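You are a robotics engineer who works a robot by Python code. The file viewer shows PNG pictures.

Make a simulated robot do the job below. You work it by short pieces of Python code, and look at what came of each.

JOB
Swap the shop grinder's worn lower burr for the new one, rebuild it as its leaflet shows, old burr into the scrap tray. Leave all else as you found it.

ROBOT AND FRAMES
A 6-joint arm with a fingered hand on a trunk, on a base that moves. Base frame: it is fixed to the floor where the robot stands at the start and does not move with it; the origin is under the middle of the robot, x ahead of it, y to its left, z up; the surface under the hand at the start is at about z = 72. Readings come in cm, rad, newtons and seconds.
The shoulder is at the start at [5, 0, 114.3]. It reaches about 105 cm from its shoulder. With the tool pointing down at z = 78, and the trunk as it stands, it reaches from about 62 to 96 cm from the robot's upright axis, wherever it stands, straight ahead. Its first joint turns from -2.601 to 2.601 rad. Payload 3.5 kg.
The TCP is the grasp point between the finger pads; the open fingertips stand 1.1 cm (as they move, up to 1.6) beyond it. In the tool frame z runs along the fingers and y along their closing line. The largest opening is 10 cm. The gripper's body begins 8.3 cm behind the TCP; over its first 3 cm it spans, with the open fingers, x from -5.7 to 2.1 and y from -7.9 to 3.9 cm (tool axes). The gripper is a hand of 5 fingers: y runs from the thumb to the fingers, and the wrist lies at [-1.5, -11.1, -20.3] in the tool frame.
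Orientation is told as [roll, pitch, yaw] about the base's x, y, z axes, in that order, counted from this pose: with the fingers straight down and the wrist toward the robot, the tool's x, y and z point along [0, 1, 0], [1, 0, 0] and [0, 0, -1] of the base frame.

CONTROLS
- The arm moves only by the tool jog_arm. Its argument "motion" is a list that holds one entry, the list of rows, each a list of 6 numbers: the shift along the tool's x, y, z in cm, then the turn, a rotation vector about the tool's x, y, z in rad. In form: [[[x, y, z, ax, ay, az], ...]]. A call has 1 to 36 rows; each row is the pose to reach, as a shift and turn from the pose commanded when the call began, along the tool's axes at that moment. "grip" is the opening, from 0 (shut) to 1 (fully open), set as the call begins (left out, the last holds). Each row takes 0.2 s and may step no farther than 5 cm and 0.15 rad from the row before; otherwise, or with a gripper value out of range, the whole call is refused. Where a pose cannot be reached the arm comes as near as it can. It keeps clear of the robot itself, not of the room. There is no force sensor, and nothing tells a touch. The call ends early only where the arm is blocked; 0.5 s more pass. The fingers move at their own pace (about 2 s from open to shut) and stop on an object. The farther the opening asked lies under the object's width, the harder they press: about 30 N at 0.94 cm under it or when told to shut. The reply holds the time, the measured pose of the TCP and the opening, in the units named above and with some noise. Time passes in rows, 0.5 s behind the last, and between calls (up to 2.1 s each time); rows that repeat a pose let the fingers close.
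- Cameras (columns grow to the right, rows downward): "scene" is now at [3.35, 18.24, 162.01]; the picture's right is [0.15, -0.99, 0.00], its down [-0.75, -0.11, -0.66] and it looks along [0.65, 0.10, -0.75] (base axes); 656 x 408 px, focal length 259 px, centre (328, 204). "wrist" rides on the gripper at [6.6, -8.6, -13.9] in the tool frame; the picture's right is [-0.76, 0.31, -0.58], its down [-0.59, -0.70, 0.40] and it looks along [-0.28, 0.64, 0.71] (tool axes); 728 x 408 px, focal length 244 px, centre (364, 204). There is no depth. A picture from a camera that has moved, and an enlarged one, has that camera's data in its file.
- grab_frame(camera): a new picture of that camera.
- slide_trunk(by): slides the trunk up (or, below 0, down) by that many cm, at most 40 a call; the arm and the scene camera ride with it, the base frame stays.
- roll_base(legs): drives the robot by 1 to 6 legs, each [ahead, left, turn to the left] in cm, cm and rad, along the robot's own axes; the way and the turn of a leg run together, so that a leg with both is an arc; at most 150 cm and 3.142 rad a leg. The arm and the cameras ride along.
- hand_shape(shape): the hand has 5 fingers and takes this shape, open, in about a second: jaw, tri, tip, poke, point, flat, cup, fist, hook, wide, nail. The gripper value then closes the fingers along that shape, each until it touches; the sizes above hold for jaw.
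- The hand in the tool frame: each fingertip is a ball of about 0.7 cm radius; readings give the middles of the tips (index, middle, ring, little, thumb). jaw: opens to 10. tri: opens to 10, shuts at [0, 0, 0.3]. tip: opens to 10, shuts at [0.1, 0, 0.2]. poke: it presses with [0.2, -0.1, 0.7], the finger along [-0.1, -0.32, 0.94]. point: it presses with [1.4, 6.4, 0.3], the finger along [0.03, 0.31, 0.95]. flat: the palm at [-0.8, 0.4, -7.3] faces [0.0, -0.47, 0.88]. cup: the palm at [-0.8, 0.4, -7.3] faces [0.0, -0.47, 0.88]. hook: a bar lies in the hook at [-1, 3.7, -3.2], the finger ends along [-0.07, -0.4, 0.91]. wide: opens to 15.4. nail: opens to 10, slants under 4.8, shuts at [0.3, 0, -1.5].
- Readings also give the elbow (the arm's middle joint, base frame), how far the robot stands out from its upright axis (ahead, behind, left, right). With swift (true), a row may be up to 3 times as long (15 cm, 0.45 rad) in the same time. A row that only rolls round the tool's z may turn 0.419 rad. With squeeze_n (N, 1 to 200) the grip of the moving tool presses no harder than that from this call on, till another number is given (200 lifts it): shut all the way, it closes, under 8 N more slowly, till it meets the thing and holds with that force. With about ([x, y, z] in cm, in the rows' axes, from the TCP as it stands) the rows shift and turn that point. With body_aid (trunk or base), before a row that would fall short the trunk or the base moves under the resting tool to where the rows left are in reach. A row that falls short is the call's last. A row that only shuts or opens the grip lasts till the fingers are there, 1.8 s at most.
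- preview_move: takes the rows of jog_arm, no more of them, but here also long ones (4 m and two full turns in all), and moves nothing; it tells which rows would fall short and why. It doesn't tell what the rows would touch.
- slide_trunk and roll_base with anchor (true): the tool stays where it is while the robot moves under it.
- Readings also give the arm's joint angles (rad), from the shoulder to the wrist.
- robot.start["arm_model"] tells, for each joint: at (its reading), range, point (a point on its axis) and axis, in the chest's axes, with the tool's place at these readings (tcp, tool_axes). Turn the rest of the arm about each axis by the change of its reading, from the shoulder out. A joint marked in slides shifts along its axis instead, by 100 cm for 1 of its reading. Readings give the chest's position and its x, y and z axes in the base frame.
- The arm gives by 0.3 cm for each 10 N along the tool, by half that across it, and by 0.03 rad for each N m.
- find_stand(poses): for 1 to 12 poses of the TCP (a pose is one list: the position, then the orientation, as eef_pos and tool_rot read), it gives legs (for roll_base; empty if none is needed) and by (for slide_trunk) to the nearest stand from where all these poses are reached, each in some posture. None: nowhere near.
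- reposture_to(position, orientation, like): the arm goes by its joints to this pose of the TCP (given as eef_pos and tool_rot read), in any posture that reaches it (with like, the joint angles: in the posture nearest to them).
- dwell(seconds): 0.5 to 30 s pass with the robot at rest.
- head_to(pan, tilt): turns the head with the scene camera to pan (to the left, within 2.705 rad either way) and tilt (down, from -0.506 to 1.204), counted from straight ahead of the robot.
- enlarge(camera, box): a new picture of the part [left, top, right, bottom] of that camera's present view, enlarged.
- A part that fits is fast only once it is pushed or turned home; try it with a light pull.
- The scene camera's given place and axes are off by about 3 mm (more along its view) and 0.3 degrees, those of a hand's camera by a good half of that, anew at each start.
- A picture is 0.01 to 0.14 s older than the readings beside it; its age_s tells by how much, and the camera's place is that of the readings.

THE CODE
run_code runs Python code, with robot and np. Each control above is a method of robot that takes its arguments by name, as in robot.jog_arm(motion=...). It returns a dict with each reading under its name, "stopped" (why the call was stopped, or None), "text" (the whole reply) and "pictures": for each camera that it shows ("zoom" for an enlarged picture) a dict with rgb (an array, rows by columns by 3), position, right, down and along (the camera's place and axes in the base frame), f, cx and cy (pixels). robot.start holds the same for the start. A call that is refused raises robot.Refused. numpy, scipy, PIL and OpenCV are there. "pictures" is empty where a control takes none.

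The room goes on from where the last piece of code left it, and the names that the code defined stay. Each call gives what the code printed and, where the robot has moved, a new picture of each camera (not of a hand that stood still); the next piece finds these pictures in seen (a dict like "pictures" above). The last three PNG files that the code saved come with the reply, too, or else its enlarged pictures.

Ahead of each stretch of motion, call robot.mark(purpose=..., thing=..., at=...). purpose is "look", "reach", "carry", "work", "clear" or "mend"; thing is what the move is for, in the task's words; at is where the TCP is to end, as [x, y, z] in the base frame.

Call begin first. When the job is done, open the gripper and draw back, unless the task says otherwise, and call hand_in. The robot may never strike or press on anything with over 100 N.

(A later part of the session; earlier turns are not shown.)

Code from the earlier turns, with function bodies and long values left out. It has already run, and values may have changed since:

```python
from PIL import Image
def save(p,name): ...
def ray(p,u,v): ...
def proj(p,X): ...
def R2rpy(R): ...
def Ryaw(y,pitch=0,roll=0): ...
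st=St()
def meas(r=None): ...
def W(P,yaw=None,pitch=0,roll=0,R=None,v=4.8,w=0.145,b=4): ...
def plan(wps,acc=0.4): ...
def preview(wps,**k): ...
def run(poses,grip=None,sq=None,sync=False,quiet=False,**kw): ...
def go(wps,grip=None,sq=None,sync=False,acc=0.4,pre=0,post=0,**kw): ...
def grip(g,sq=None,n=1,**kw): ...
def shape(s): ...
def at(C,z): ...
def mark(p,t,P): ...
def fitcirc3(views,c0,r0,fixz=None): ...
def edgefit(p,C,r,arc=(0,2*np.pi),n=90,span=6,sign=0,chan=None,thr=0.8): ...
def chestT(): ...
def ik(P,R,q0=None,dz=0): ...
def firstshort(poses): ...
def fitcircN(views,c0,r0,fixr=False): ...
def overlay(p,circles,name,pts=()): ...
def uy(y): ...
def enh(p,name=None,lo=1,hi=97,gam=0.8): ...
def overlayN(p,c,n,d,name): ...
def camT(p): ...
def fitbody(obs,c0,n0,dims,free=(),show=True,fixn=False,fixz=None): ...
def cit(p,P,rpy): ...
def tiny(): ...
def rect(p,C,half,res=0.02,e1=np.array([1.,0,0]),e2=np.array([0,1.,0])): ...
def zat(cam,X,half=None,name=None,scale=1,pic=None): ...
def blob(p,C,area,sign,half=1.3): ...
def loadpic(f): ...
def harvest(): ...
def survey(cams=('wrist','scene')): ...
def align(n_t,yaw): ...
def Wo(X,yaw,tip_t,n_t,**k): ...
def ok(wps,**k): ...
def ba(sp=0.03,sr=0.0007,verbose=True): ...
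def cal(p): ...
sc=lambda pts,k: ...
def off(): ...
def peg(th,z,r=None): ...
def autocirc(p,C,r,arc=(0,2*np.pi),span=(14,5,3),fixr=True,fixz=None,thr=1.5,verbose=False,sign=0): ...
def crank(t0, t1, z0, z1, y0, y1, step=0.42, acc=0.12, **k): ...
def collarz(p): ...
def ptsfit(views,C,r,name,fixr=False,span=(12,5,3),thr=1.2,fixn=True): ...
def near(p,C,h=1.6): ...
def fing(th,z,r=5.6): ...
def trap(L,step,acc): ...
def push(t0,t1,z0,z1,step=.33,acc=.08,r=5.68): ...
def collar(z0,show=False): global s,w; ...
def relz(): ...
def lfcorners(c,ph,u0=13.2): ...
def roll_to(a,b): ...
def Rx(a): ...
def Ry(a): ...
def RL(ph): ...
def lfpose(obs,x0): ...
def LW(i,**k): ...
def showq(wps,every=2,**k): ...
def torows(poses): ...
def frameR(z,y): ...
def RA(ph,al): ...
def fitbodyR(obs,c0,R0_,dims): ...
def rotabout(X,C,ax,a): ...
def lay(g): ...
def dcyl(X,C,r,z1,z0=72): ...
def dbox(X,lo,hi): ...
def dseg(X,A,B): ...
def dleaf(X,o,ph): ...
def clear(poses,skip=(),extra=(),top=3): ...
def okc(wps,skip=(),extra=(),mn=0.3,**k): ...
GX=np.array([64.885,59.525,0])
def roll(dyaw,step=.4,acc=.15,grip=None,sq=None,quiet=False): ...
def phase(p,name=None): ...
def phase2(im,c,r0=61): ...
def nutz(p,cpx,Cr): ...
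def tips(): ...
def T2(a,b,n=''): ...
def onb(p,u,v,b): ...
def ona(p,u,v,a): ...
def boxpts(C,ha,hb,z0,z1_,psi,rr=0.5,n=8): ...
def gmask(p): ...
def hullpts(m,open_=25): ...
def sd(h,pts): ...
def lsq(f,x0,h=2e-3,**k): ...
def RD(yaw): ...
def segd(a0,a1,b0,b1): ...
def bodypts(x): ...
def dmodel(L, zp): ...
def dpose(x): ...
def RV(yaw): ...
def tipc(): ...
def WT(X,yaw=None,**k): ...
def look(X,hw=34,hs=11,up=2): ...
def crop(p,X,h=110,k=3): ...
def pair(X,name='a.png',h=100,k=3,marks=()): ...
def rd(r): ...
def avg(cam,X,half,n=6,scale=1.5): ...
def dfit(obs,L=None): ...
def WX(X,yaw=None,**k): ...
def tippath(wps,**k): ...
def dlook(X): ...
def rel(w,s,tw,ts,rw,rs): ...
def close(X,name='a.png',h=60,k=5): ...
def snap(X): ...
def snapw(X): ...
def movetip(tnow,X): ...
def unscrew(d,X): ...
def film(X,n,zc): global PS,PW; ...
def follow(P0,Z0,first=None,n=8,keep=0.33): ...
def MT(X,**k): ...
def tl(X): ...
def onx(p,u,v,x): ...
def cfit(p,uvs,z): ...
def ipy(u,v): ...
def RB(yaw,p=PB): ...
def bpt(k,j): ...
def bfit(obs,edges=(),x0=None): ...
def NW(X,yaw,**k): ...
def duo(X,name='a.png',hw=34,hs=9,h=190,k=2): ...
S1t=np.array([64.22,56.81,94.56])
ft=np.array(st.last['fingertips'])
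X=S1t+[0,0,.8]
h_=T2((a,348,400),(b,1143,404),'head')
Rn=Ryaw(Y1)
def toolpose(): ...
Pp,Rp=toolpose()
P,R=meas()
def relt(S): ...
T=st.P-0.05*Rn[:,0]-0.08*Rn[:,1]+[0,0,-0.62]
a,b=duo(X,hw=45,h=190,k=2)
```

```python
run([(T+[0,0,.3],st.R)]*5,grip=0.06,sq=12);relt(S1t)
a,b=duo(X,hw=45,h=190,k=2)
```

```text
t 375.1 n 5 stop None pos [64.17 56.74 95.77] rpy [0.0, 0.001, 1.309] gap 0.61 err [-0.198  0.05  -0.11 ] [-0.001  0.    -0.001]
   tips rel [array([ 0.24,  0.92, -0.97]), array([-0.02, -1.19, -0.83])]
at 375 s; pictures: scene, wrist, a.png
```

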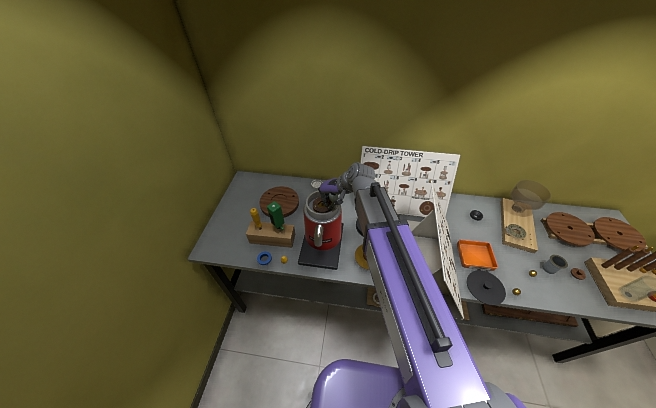

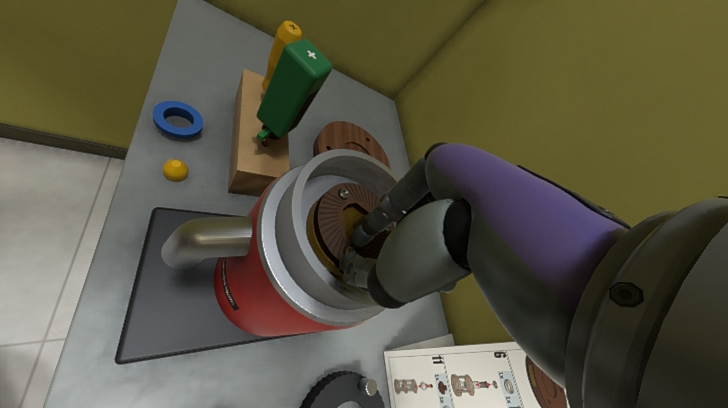

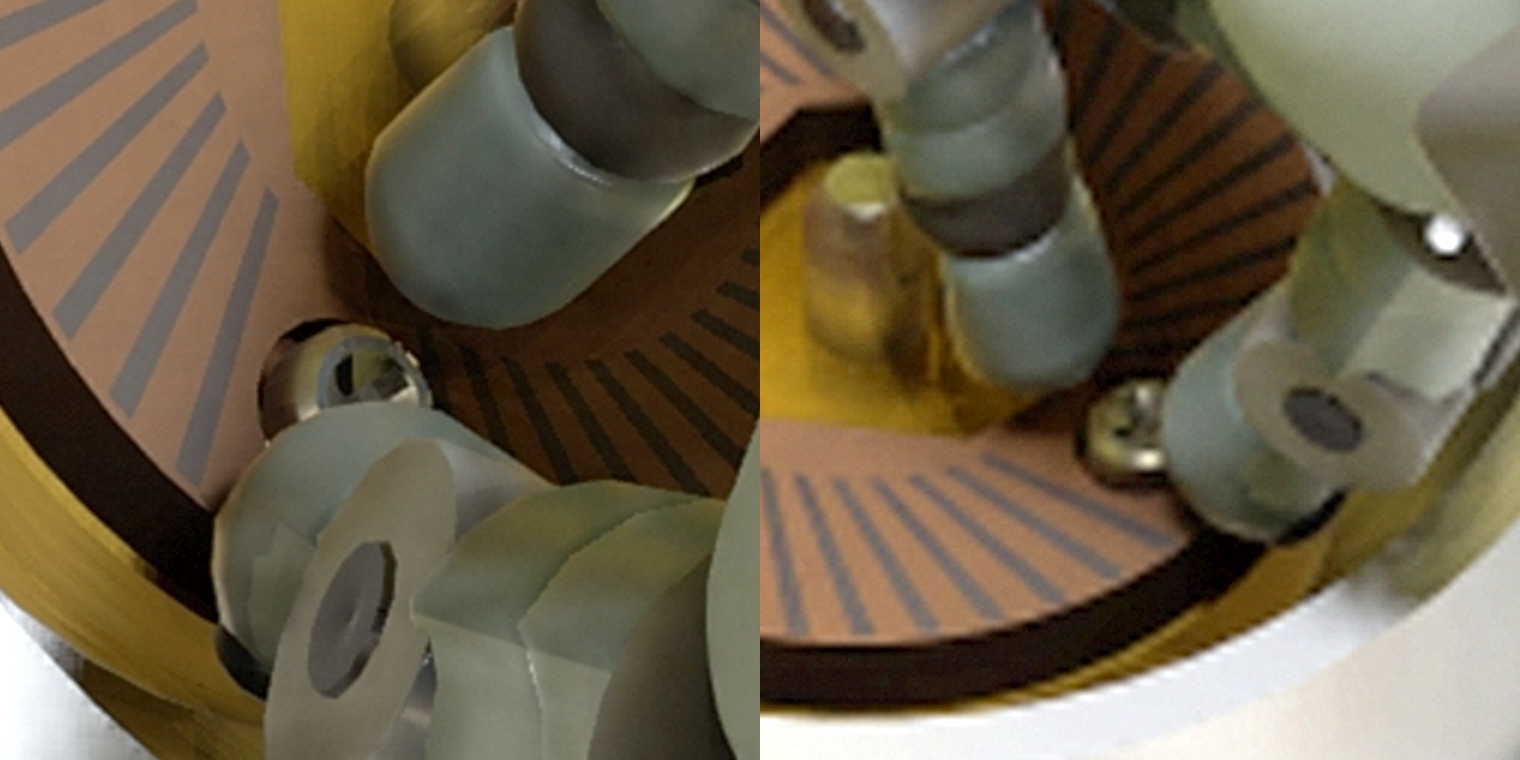

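```python
T2_=at(st.P-0.1*Rn[:,0]+0.08*Rn[:,1],94.85)
run([(at(T2_,z),st.R) for z in (95.7,95.4,95.1,94.85,94.85)]);relt(S1t)
a,b=duo(X,hw=45,h=190,k=2)
```

```text
t 376.3 n 5 stop None pos [64.45 56.73 95.26] rpy [-0.002, -0.001, 1.308] gap 0.75 err [-0.035 -0.011  0.41 ] [ 0.    -0.002 -0.002]
   tips rel [array([-0.13,  1.  , -0.54]), array([-0.27, -1.06, -0.48])]
at 376 s; pictures: scene, wrist, a.png
```

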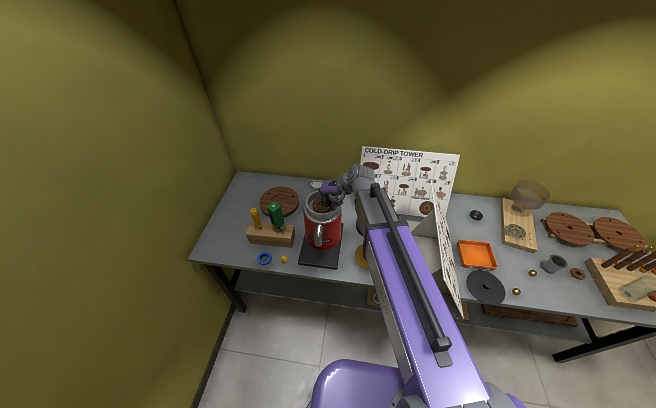

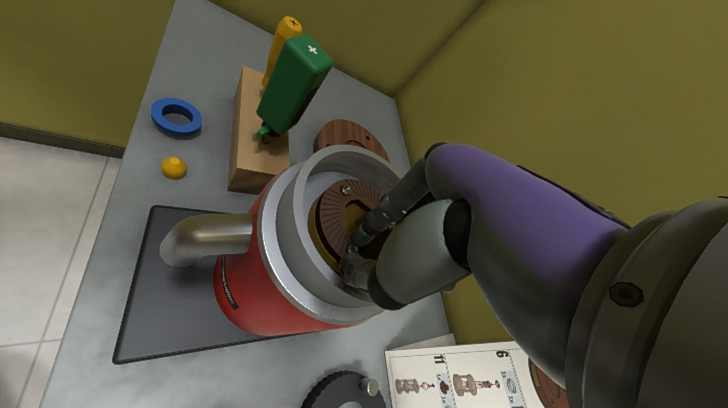

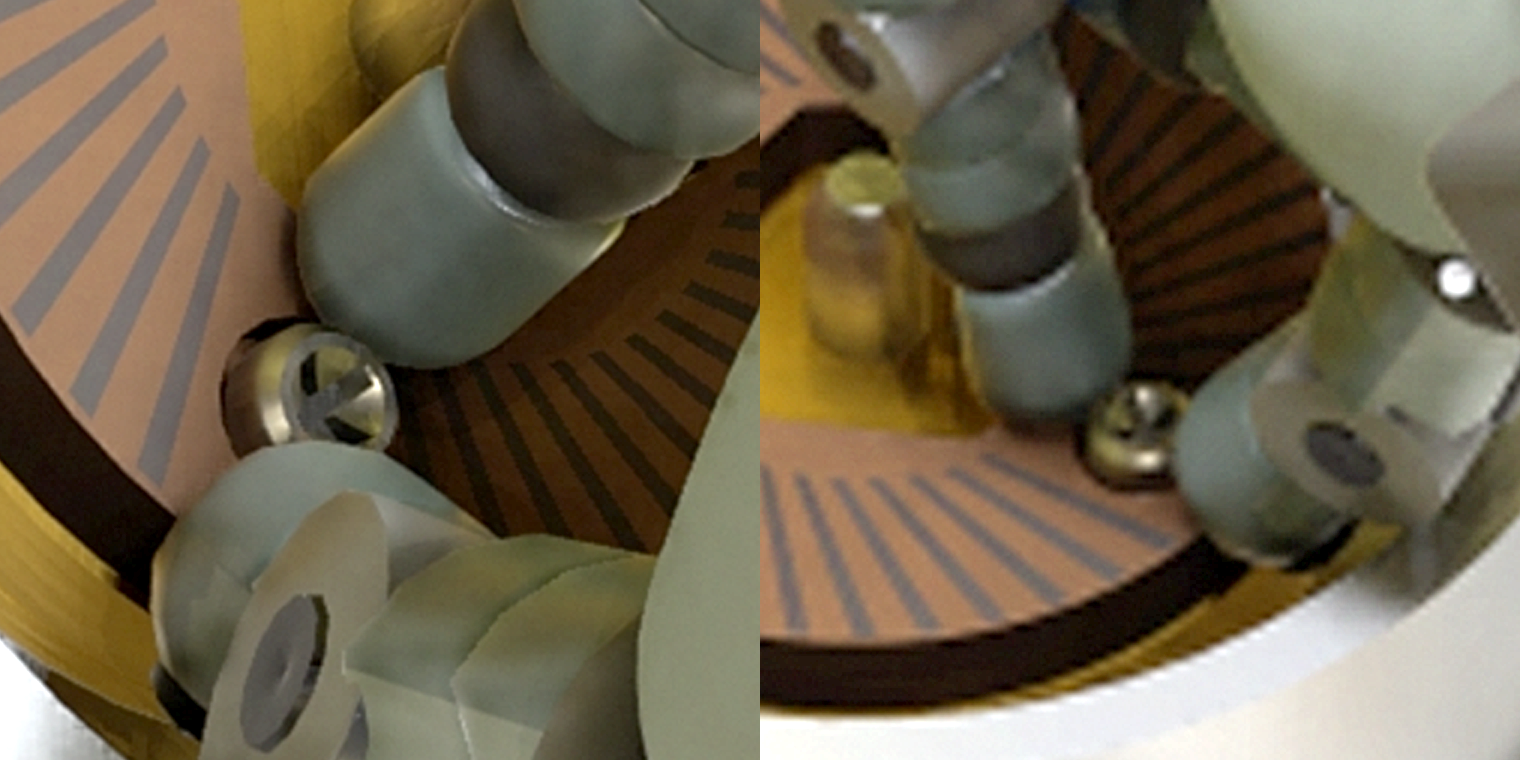

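```python
mark('carry','burr screw',at(T2_,96.2))
run([(T2_,st.R)]*5,grip=0,sq=7);relt(S1t)
run([(at(T2_,z),st.R) for z in (95.15,95.45,95.8,96.1,96.1)]);relt(S1t)
a,b=duo(X,hw=45,h=190,k=2)
```

```text
t 377.9 n 5 stop None pos [64.35 56.76 95.38] rpy [-0.002, 0.001, 1.308] gap 0.01 err [-0.135  0.019  0.53 ] [-0.001 -0.002 -0.002]
   tips rel [array([ 0.04,  0.66, -0.59]), array([-0.13, -0.86, -0.57])]
t 379.4 n 5 stop None pos [64.37 56.82 96.03] rpy [-0.002, 0.001, 1.309] gap 0.01 err [-0.115  0.079 -0.07 ] [-0.001 -0.002 -0.001]
   tips rel [array([ 0.02,  0.72, -1.32]), array([-0.17, -0.32, -1.25])]
at 379 s; pictures: scene, wrist, a.png
```

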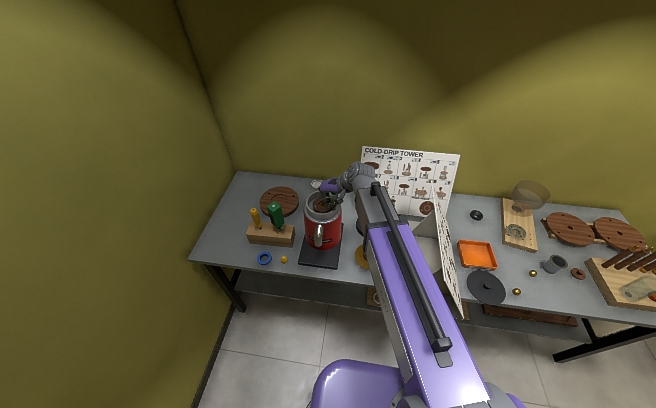

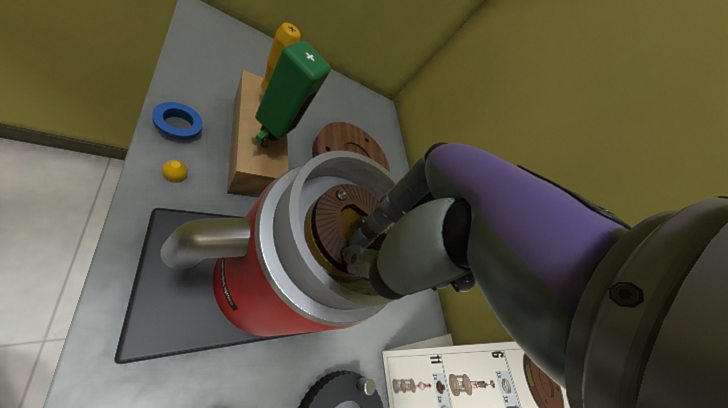

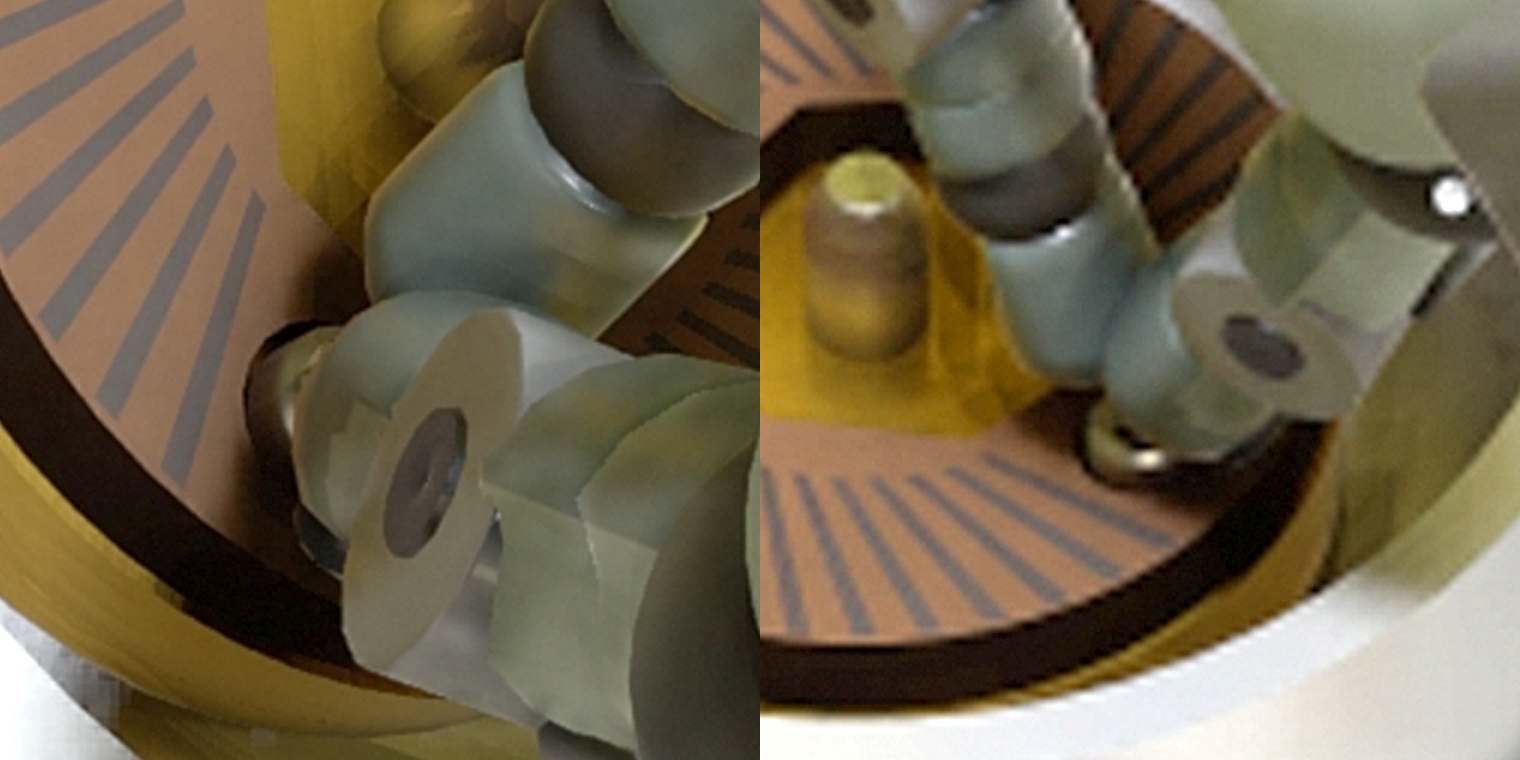

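```python
T3=T2_+0.1*Rn[:,0]
mark('mend','burr screw',T3)
run([(at(T3,96.0),st.R)]*4,grip=0.05,sq=12);relt(S1t)
run([(at(T3,z),st.R) for z in (95.7,95.4,95.1,94.85,94.85)]);relt(S1t)
a,b=duo(X,'b.png',hw=45,h=190,k=2)
mark('carry','burr screw',at(T3,96.2))
run([(at(T3,z),st.R) for z in (95.15,95.45,95.8,96.1,96.1)]);relt(S1t)
a,b=duo(X,hw=45,h=190,k=2)
```

```text
t 380.8 n 4 stop None pos [64.3  56.83 95.97] rpy [0.0, 0.001, 1.309] gap 0.59 err [-0.088  0.063 -0.03 ] [-0.001  0.    -0.001]
   tips rel [array([-0.01,  1.04, -1.23]), array([-0.07, -0.94, -1.07])]
t 382.1 n 5 stop None pos [64.27 56.78 95.22] rpy [-0.002, -0.001, 1.308] gap 0.65 err [-0.118  0.013  0.37 ] [ 0.    -0.002 -0.002]
   tips rel [array([ 0.  ,  0.98, -0.48]), array([-0.08, -1.01, -0.41])]
t 383.2 n 5 stop None pos [64.32 56.77 95.95] rpy [-0.002, 0.001, 1.309] gap 0.34 err [-0.068  0.003 -0.15 ] [-0.001 -0.002 -0.001]
   tips rel [array([-0.05,  0.99, -1.21]), array([-0.06, -1.14, -1.16])]
at 383 s; pictures: scene, wrist, b.png, a.png
```

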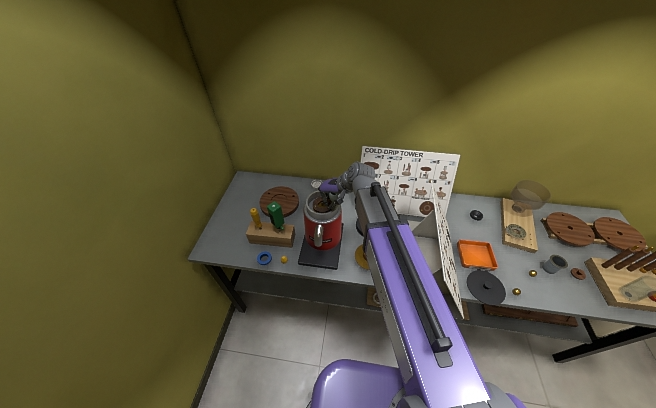

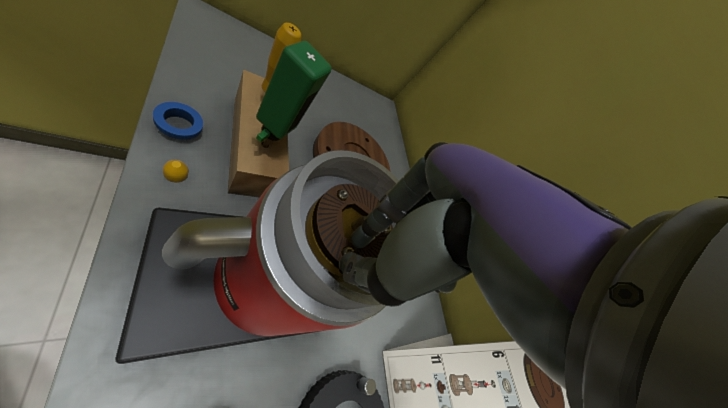

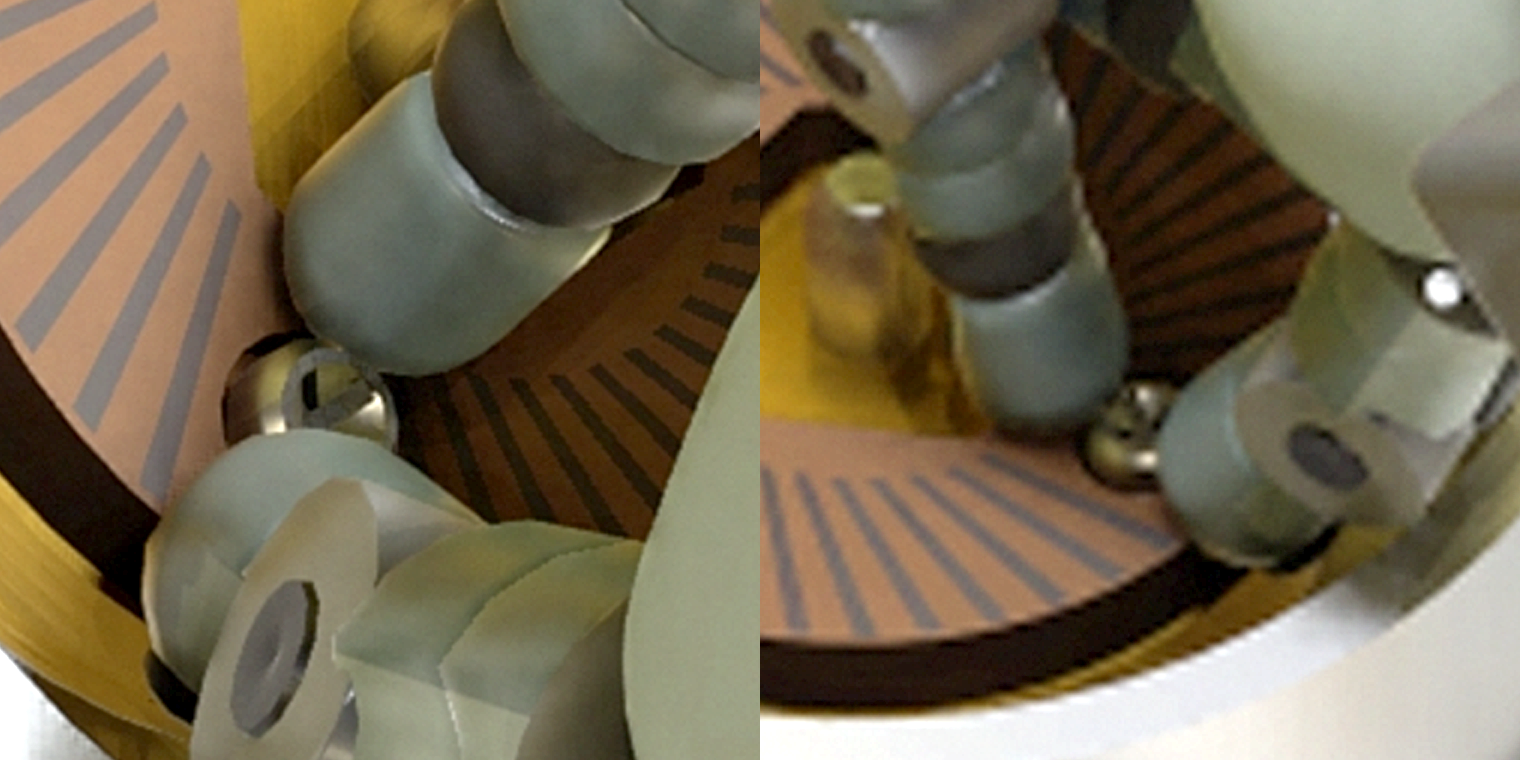

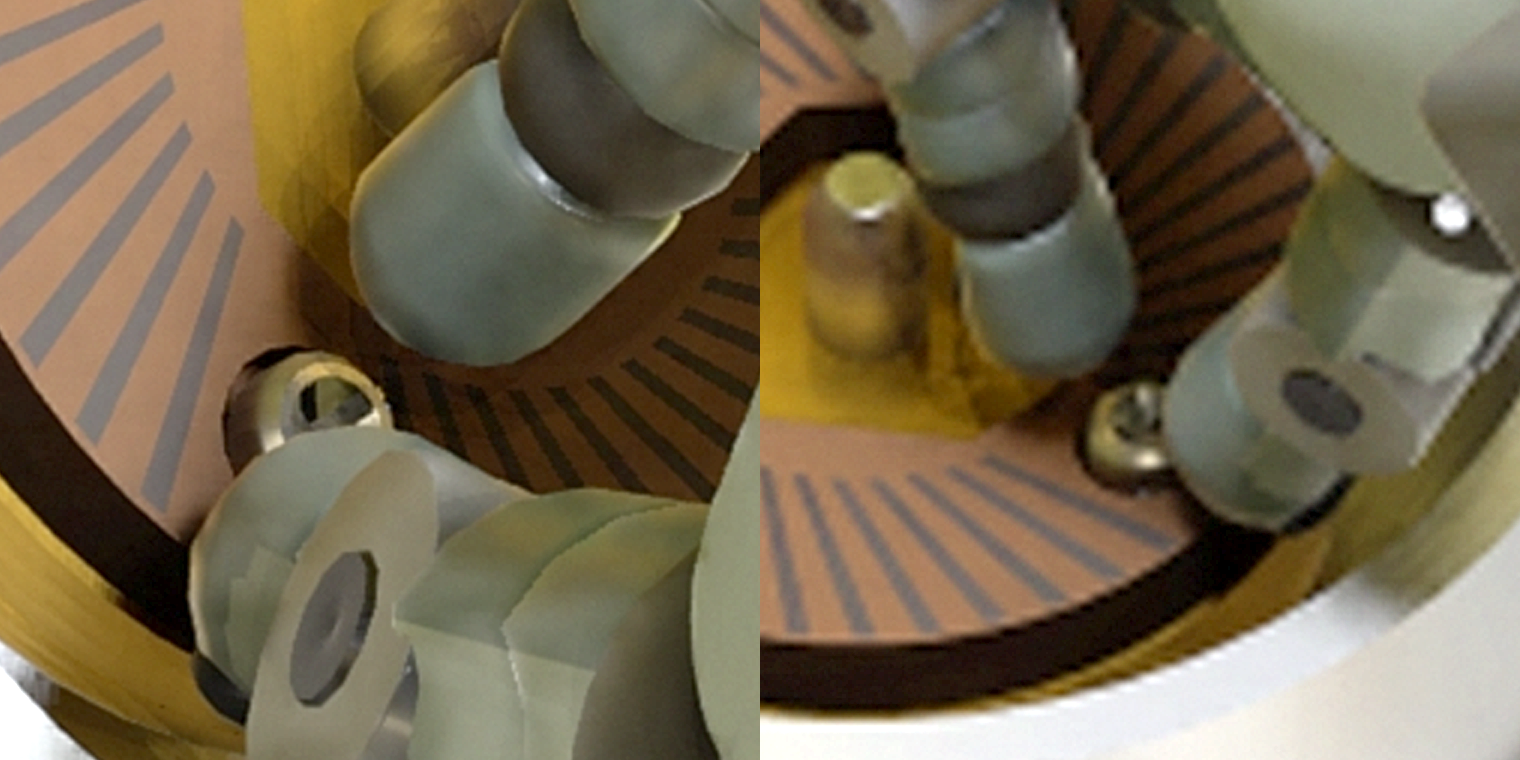

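```python
def strip(frames,name='a.png'):
    Image.fromarray(np.hstack(frames)).save(name)
PS=robot.grab_frame(camera='scene')['pictures']['scene']
def shot(X,h=95,k=2):
    pw=cal(zat('wrist',X,half=40,scale=1.5));ps=cal(zat('scene',X,half=11,scale=1.5,pic=PS))
    return np.vstack([enh(crop(pw,X,h,k),hi=99.5)['rgb'],enh(crop(ps,X,h,k),hi=99.5)['rgb']])
mark('mend','burr screw',T3)
run([(at(T3,96.0),st.R)]*1,grip=0.0,sq=12,quiet=True);run([(at(T3,96.0),st.R)]*2,grip=0.034,quiet=True);relt(S1t)
run([(at(T3,z),st.R) for z in (95.7,95.35,95.0,94.7,94.7)]);relt(S1t);fr=[shot(X)]
mark('carry','burr screw',at(T3,96.2))
run([(at(T3,z),st.R) for z in (95.2,95.65)]);relt(S1t);fr.append(shot(X))
run([(at(T3,z),st.R) for z in (95.95,)]);relt(S1t);fr.append(shot(X))
run([(at(T3,z),st.R) for z in (96.25,)]);relt(S1t);fr.append(shot(X))
strip(fr)
```

```text
tips rel [array([ 0.17,  0.81, -1.18]), array([-0.12, -1.09, -1.04])]
t 386.5 n 5 stop None pos [64.2  56.67 95.32] rpy [-0.002, 0.001, 1.308] gap 0.54 err [-0.188 -0.097  0.62 ] [-0.001 -0.002 -0.002]
   tips rel [array([ 0.19,  0.87, -0.48]), array([-0.04, -1.15, -0.48])]
t 387.4 n 2 stop None pos [64.39 56.92 95.56] rpy [0.0, 0.002, 1.309] gap 0.02 err [ 0.002  0.153 -0.09 ] [-0.002  0.001 -0.001]
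   tips rel [array([ 0.15,  0.44, -0.9 ]), array([-0.13, -0.9 , -0.69])]
t 388.2 n 1 stop None pos [64.28 56.95 96.06] rpy [-0.002, 0.001, 1.309] gap 0.17 err [-0.108  0.183  0.11 ] [-0.001 -0.002 -0.001]
   tips rel [array([ 0.17,  1.08, -1.31]), array([-0.01, -0.9 , -1.19])]
t 388.9 n 1 stop None pos [64.2  56.82 96.21] rpy [-0.002, 0.001, 1.309] gap 0.42 err [-0.188  0.053 -0.04 ] [-0.001 -0.002 -0.001]
   tips rel [array([ 0.21,  0.93, -1.46]), array([ 0.03, -1.05, -1.34])]
at 389 s; pictures: scene, wrist, a.png
```

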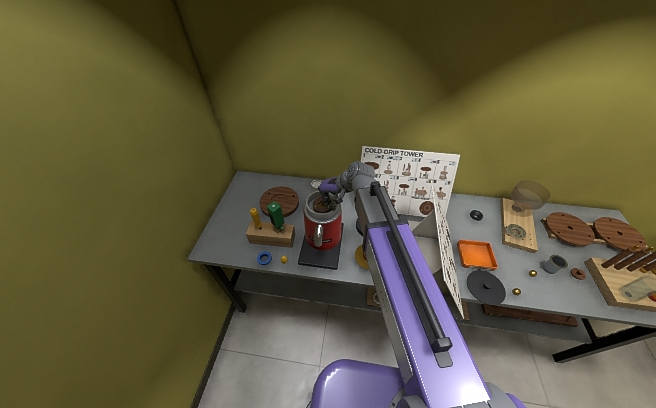

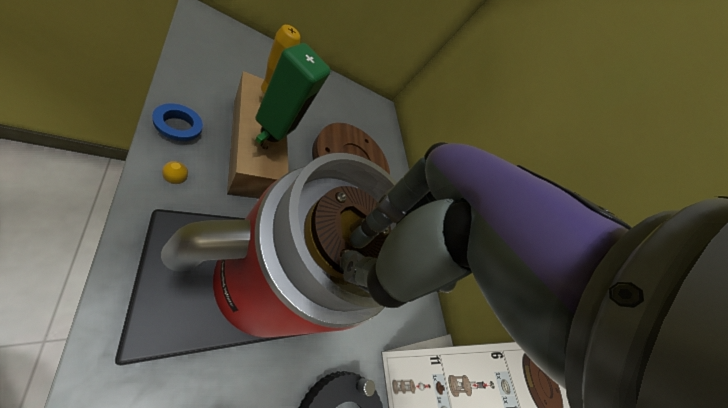

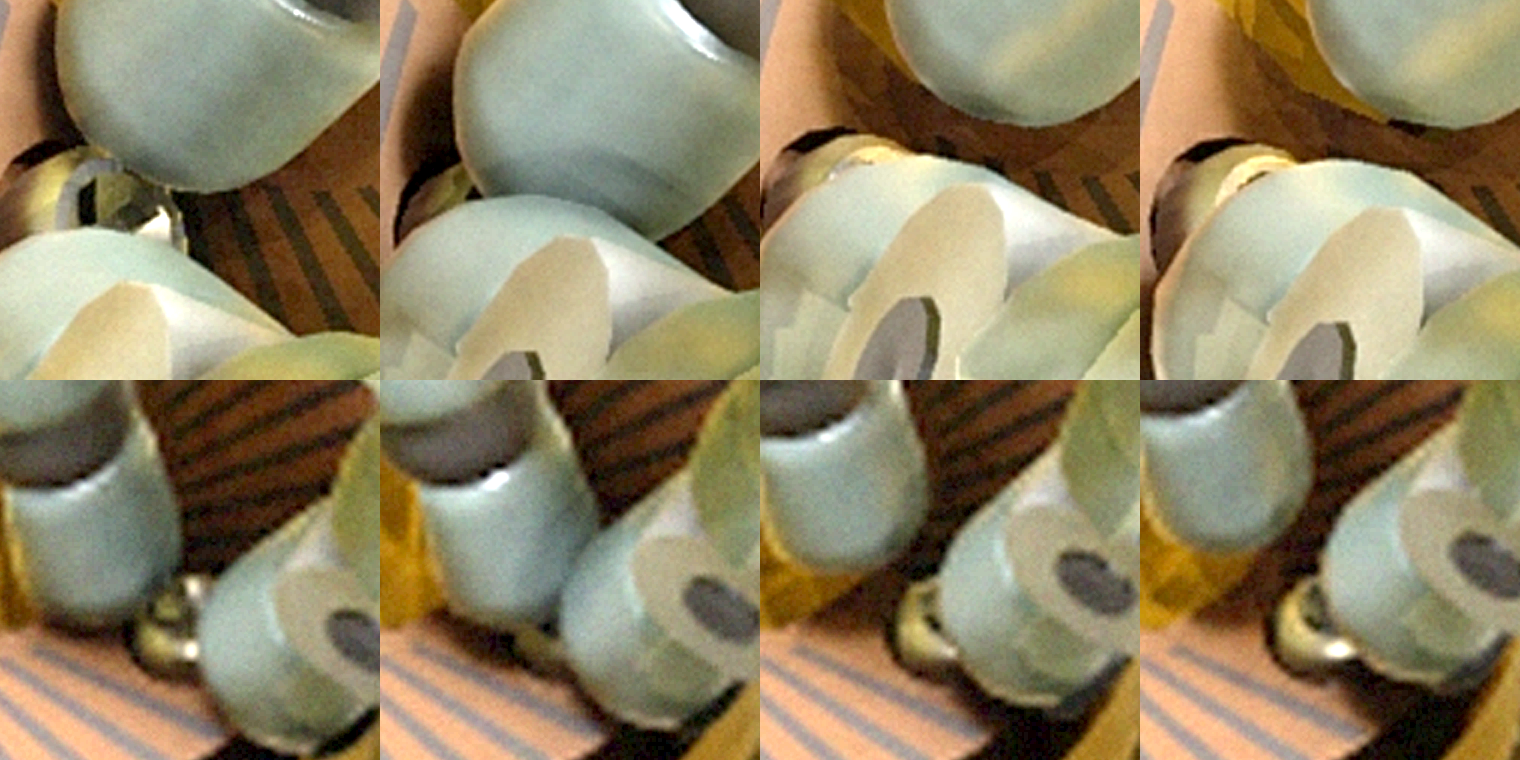

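```python
T3=T3-0.08*Rn[:,0]+0.03*Rn[:,1]
mark('mend','burr screw',at(T3,95.3))
run([(at(T3,z),st.R) for z in (95.9,95.55,95.2,94.85,94.85)],sq=2);relt(S1t);fr=[shot(X)]
mark('carry','burr screw',at(T3,96.2))
run([(at(T3,z),st.R) for z in (95.3,95.7)]);relt(S1t);fr.append(shot(X))
run([(at(T3,z),st.R) for z in (96.05,)]);relt(S1t);fr.append(shot(X))
strip(fr)
```

```text
t 390.5 n 5 stop None pos [64.26 56.85 95.48] rpy [-0.002, 0.001, 1.308] gap 1.04 err [-0.213  0.075  0.63 ] [-0.001 -0.002 -0.002]
   tips rel [array([ 0.16,  0.98, -0.73]), array([-0.02, -0.89, -0.73])]
t 391.2 n 2 stop None pos [64.43 56.86 95.59] rpy [0.0, 0.002, 1.309] gap 0.85 err [-0.043  0.085 -0.11 ] [-0.002  0.001 -0.001]
   tips rel [array([ 0.03,  0.8 , -0.89]), array([-0.18, -0.84, -0.84])]
t 391.9 n 1 stop None pos [64.47 56.88 95.9 ] rpy [-0.002, 0.001, 1.309] gap 0.48 err [-0.003  0.105 -0.15 ] [-0.001 -0.002 -0.001]
   tips rel [array([-0.02,  0.96, -1.11]), array([-0.21, -0.81, -1.15])]
at 392 s; pictures: scene, wrist, a.png
```

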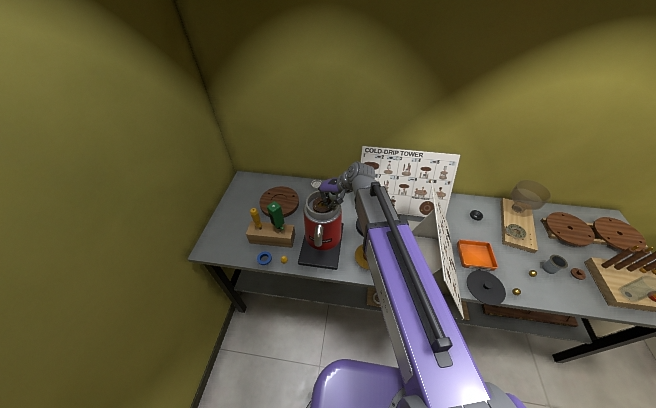

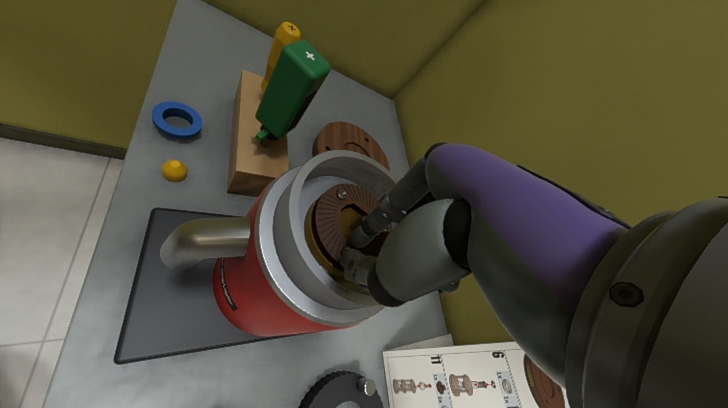

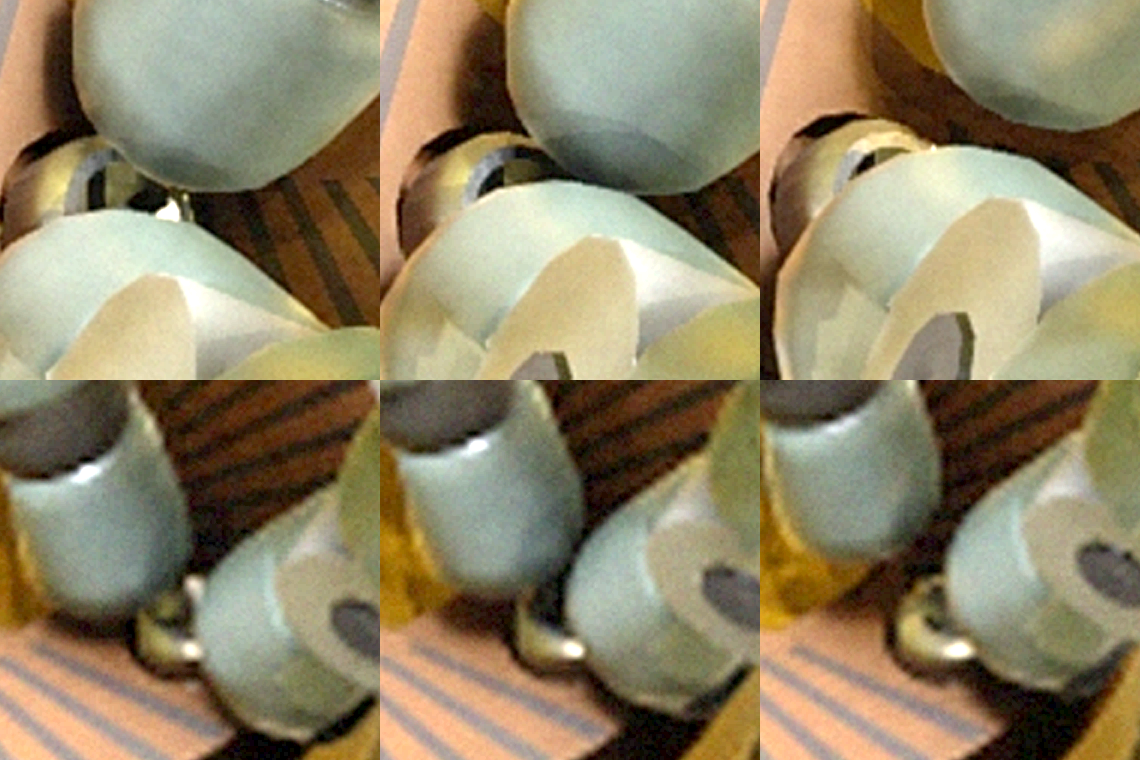

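```python
T3=T3+0.06*Rn[:,0]-0.05*Rn[:,1]
mark('mend','burr screw',at(T3,95.3))
run([(at(T3,96.0),st.R)]*5,grip=0.053,sq=12,quiet=True);relt(S1t)
run([(at(T3,z),st.R) for z in (95.7,95.4,95.1,94.85,94.85)]);relt(S1t);fr=[shot(X)]
c_now=-(Rn.T@(meas()[0]+meas()[1]@st.last['fingertips'][0]-S1t))[2]
if c_now<0.62:
    mark('carry','burr screw',at(T3,96.2))
    run([(at(T3,94.85),st.R)]*2,sq=2);relt(S1t)
    run([(at(T3,z),st.R) for z in (95.3,95.7)]);relt(S1t);fr.append(shot(X))
    run([(at(T3,z),st.R) for z in (96.05,)]);relt(S1t);fr.append(shot(X))
strip(fr)
```

```text
tips rel [array([ 0.17,  1.05, -1.16]), array([-0.09, -1.06, -1.04])]
t 394.5 n 5 stop None pos [64.26 56.76 95.21] rpy [-0.002, -0.001, 1.308] gap 0.69 err [-0.142  0.017  0.36 ] [ 0.    -0.002 -0.002]
   tips rel [array([ 0.08,  0.91, -0.43]), array([-0.05, -1.01, -0.5 ])]
t 395.0 n 2 stop None pos [64.27 56.76 95.22] rpy [-0.002, -0.001, 1.308] gap 0.63 err [-0.132  0.017  0.37 ] [ 0.    -0.002 -0.002]
   tips rel [array([ 0.07,  0.91, -0.44]), array([-0.08, -0.98, -0.44])]
t 395.9 n 2 stop None pos [64.3  56.72 95.7 ] rpy [0.0, 0.001, 1.309] gap 0.41 err [-0.102 -0.023  0.   ] [-0.001  0.    -0.001]
   tips rel [array([ 0.03,  0.88, -0.92]), array([ 0.05, -1.17, -0.75])]
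t 396.6 n 1 stop None pos [64.23 56.87 95.99] rpy [-0.002, 0.001, 1.309] gap 0.51 err [-0.172  0.127 -0.06 ] [-0.001 -0.002 -0.001]
   tips rel [array([ 0.14,  1.01, -1.21]), array([ 0.17, -0.93, -1.13])]
at 397 s; pictures: scene, wrist, a.png
```

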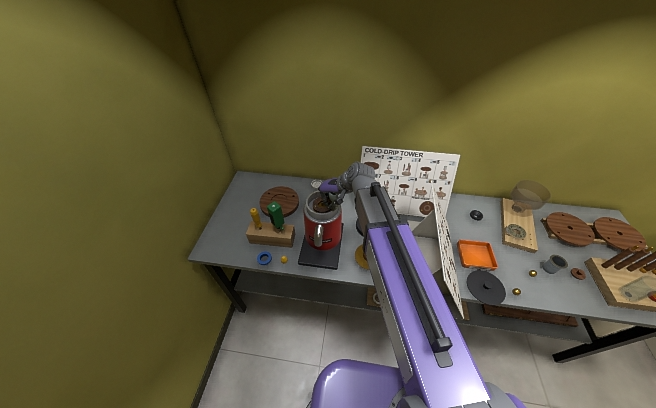

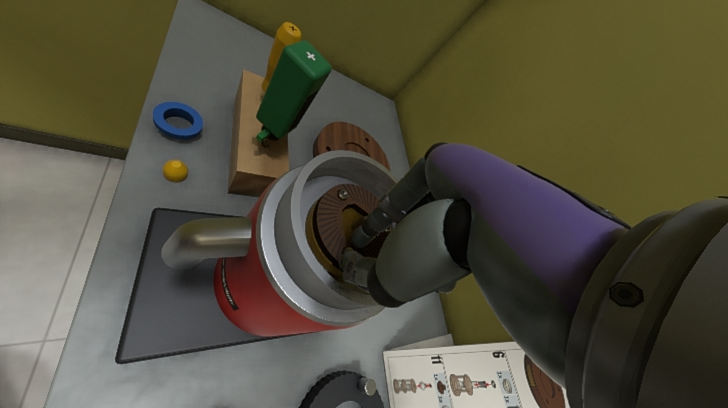

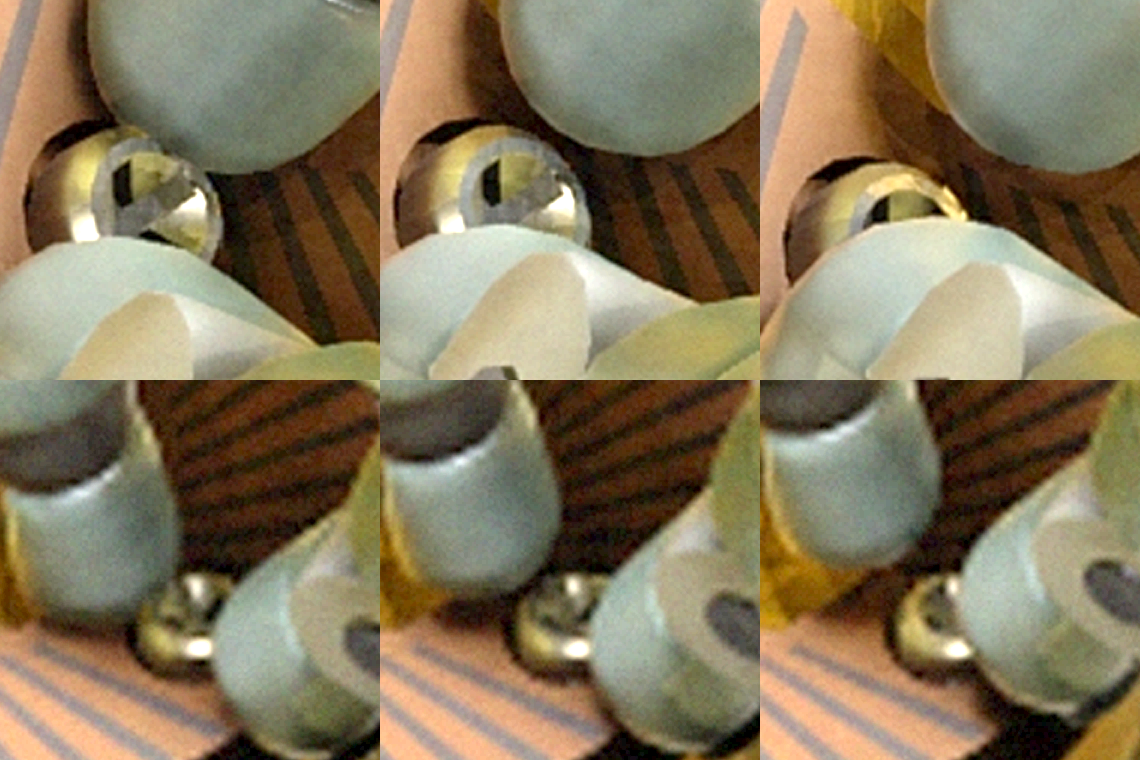

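```python
YB=2.0;PB=0.035;Rb=RB(YB,PB);O=np.array([-.1,.03,-.05])
GC=np.array([64.92,59.53,0]);Cg=GC+0.12*uy(YB)-0.05*Ryaw(YB)[:,0]
mark('reach','old burr',at(Cg,94.45))
wps=[W(at(st.P,98.0),v=1.2,b=.8),W(at(Cg,98.0)-O,R=Rb,w=.1,b=.3),W(at(Cg,97.3)-O,R=Rb,v=.4)]
ps=plan(wps);print(len(ps))
run(ps[:2],sq=15,quiet=True);run(ps[2:]+[ps[-1]]*2,grip=0.765);relt(at(GC,94.56));print(st.last['fingertips'])
s1=cal(zat('scene',at(GX,96.5),half=13,scale=1.6));enh(s1,'a.png',hi=99)
```

```text
12
t 400.0 n 12 stop None pos [64.73 59.64 97.24] rpy [-0.001, 0.034, 2.002] gap 7.52 err [-0.286  0.01  -0.11 ] [ 0.001 -0.     0.002]
   tips rel [array([ 0.13,  4.73, -2.32]), array([ 0.09, -4.36, -2.5 ])]
[[0.0, 4.56, 0.21], [-0.88, -1.17, -3.21], [-2.38, -1.66, -4.09], [-3.33, -1.53, -4.88], [-0.04, -4.53, 0.33]]
at 400 s; pictures: scene, wrist, a.png
```

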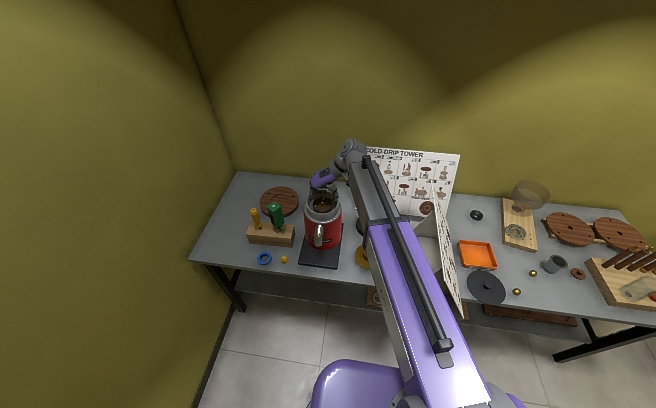

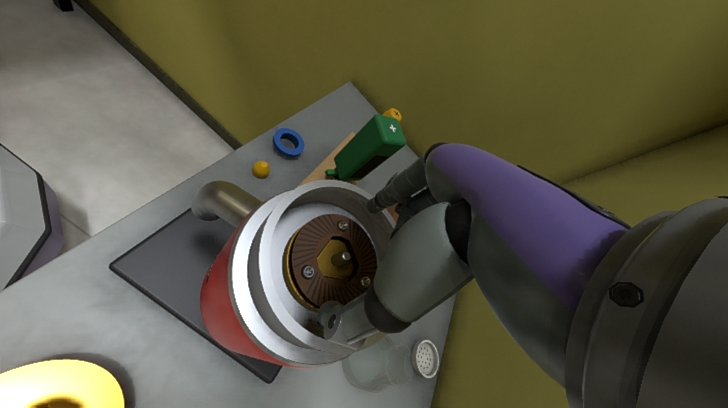

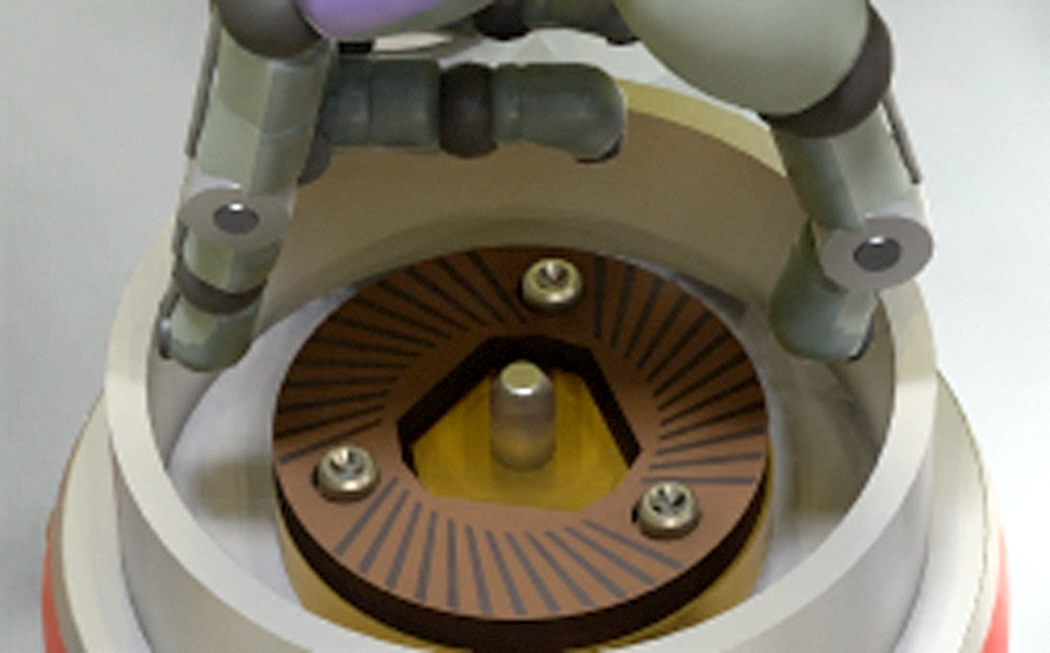

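```python
import inspect
names=['st','meas','off','W','Wo','plan','ok','okc','clear','showq','go','run','grip','roll','shape','tips','relt','rd','mark','roll_to','at','uy','Ryaw','RB','RD','ik','shoulder','toolpose','zoom','zat','avg','cal','enh','crop','pair','duo','close','shot','strip','film','T2','rel','ray','onz','proj','tri','overlay','cfit','bfit','bpt','dpose','dfit','dlook','lsq','rect','tiny','follow','fing','push']
ps=robot.grab_frame(camera='scene')['pictures']['scene'];pw=robot.grab_frame(camera='wrist')['pictures']['wrist']
save(ps,'s.png');save(pw,'w.png')
a_,b_=duo(at(GX,94.5),'a.png')
```

```text
at 400 s; pictures: s.png, w.png, a.png
```

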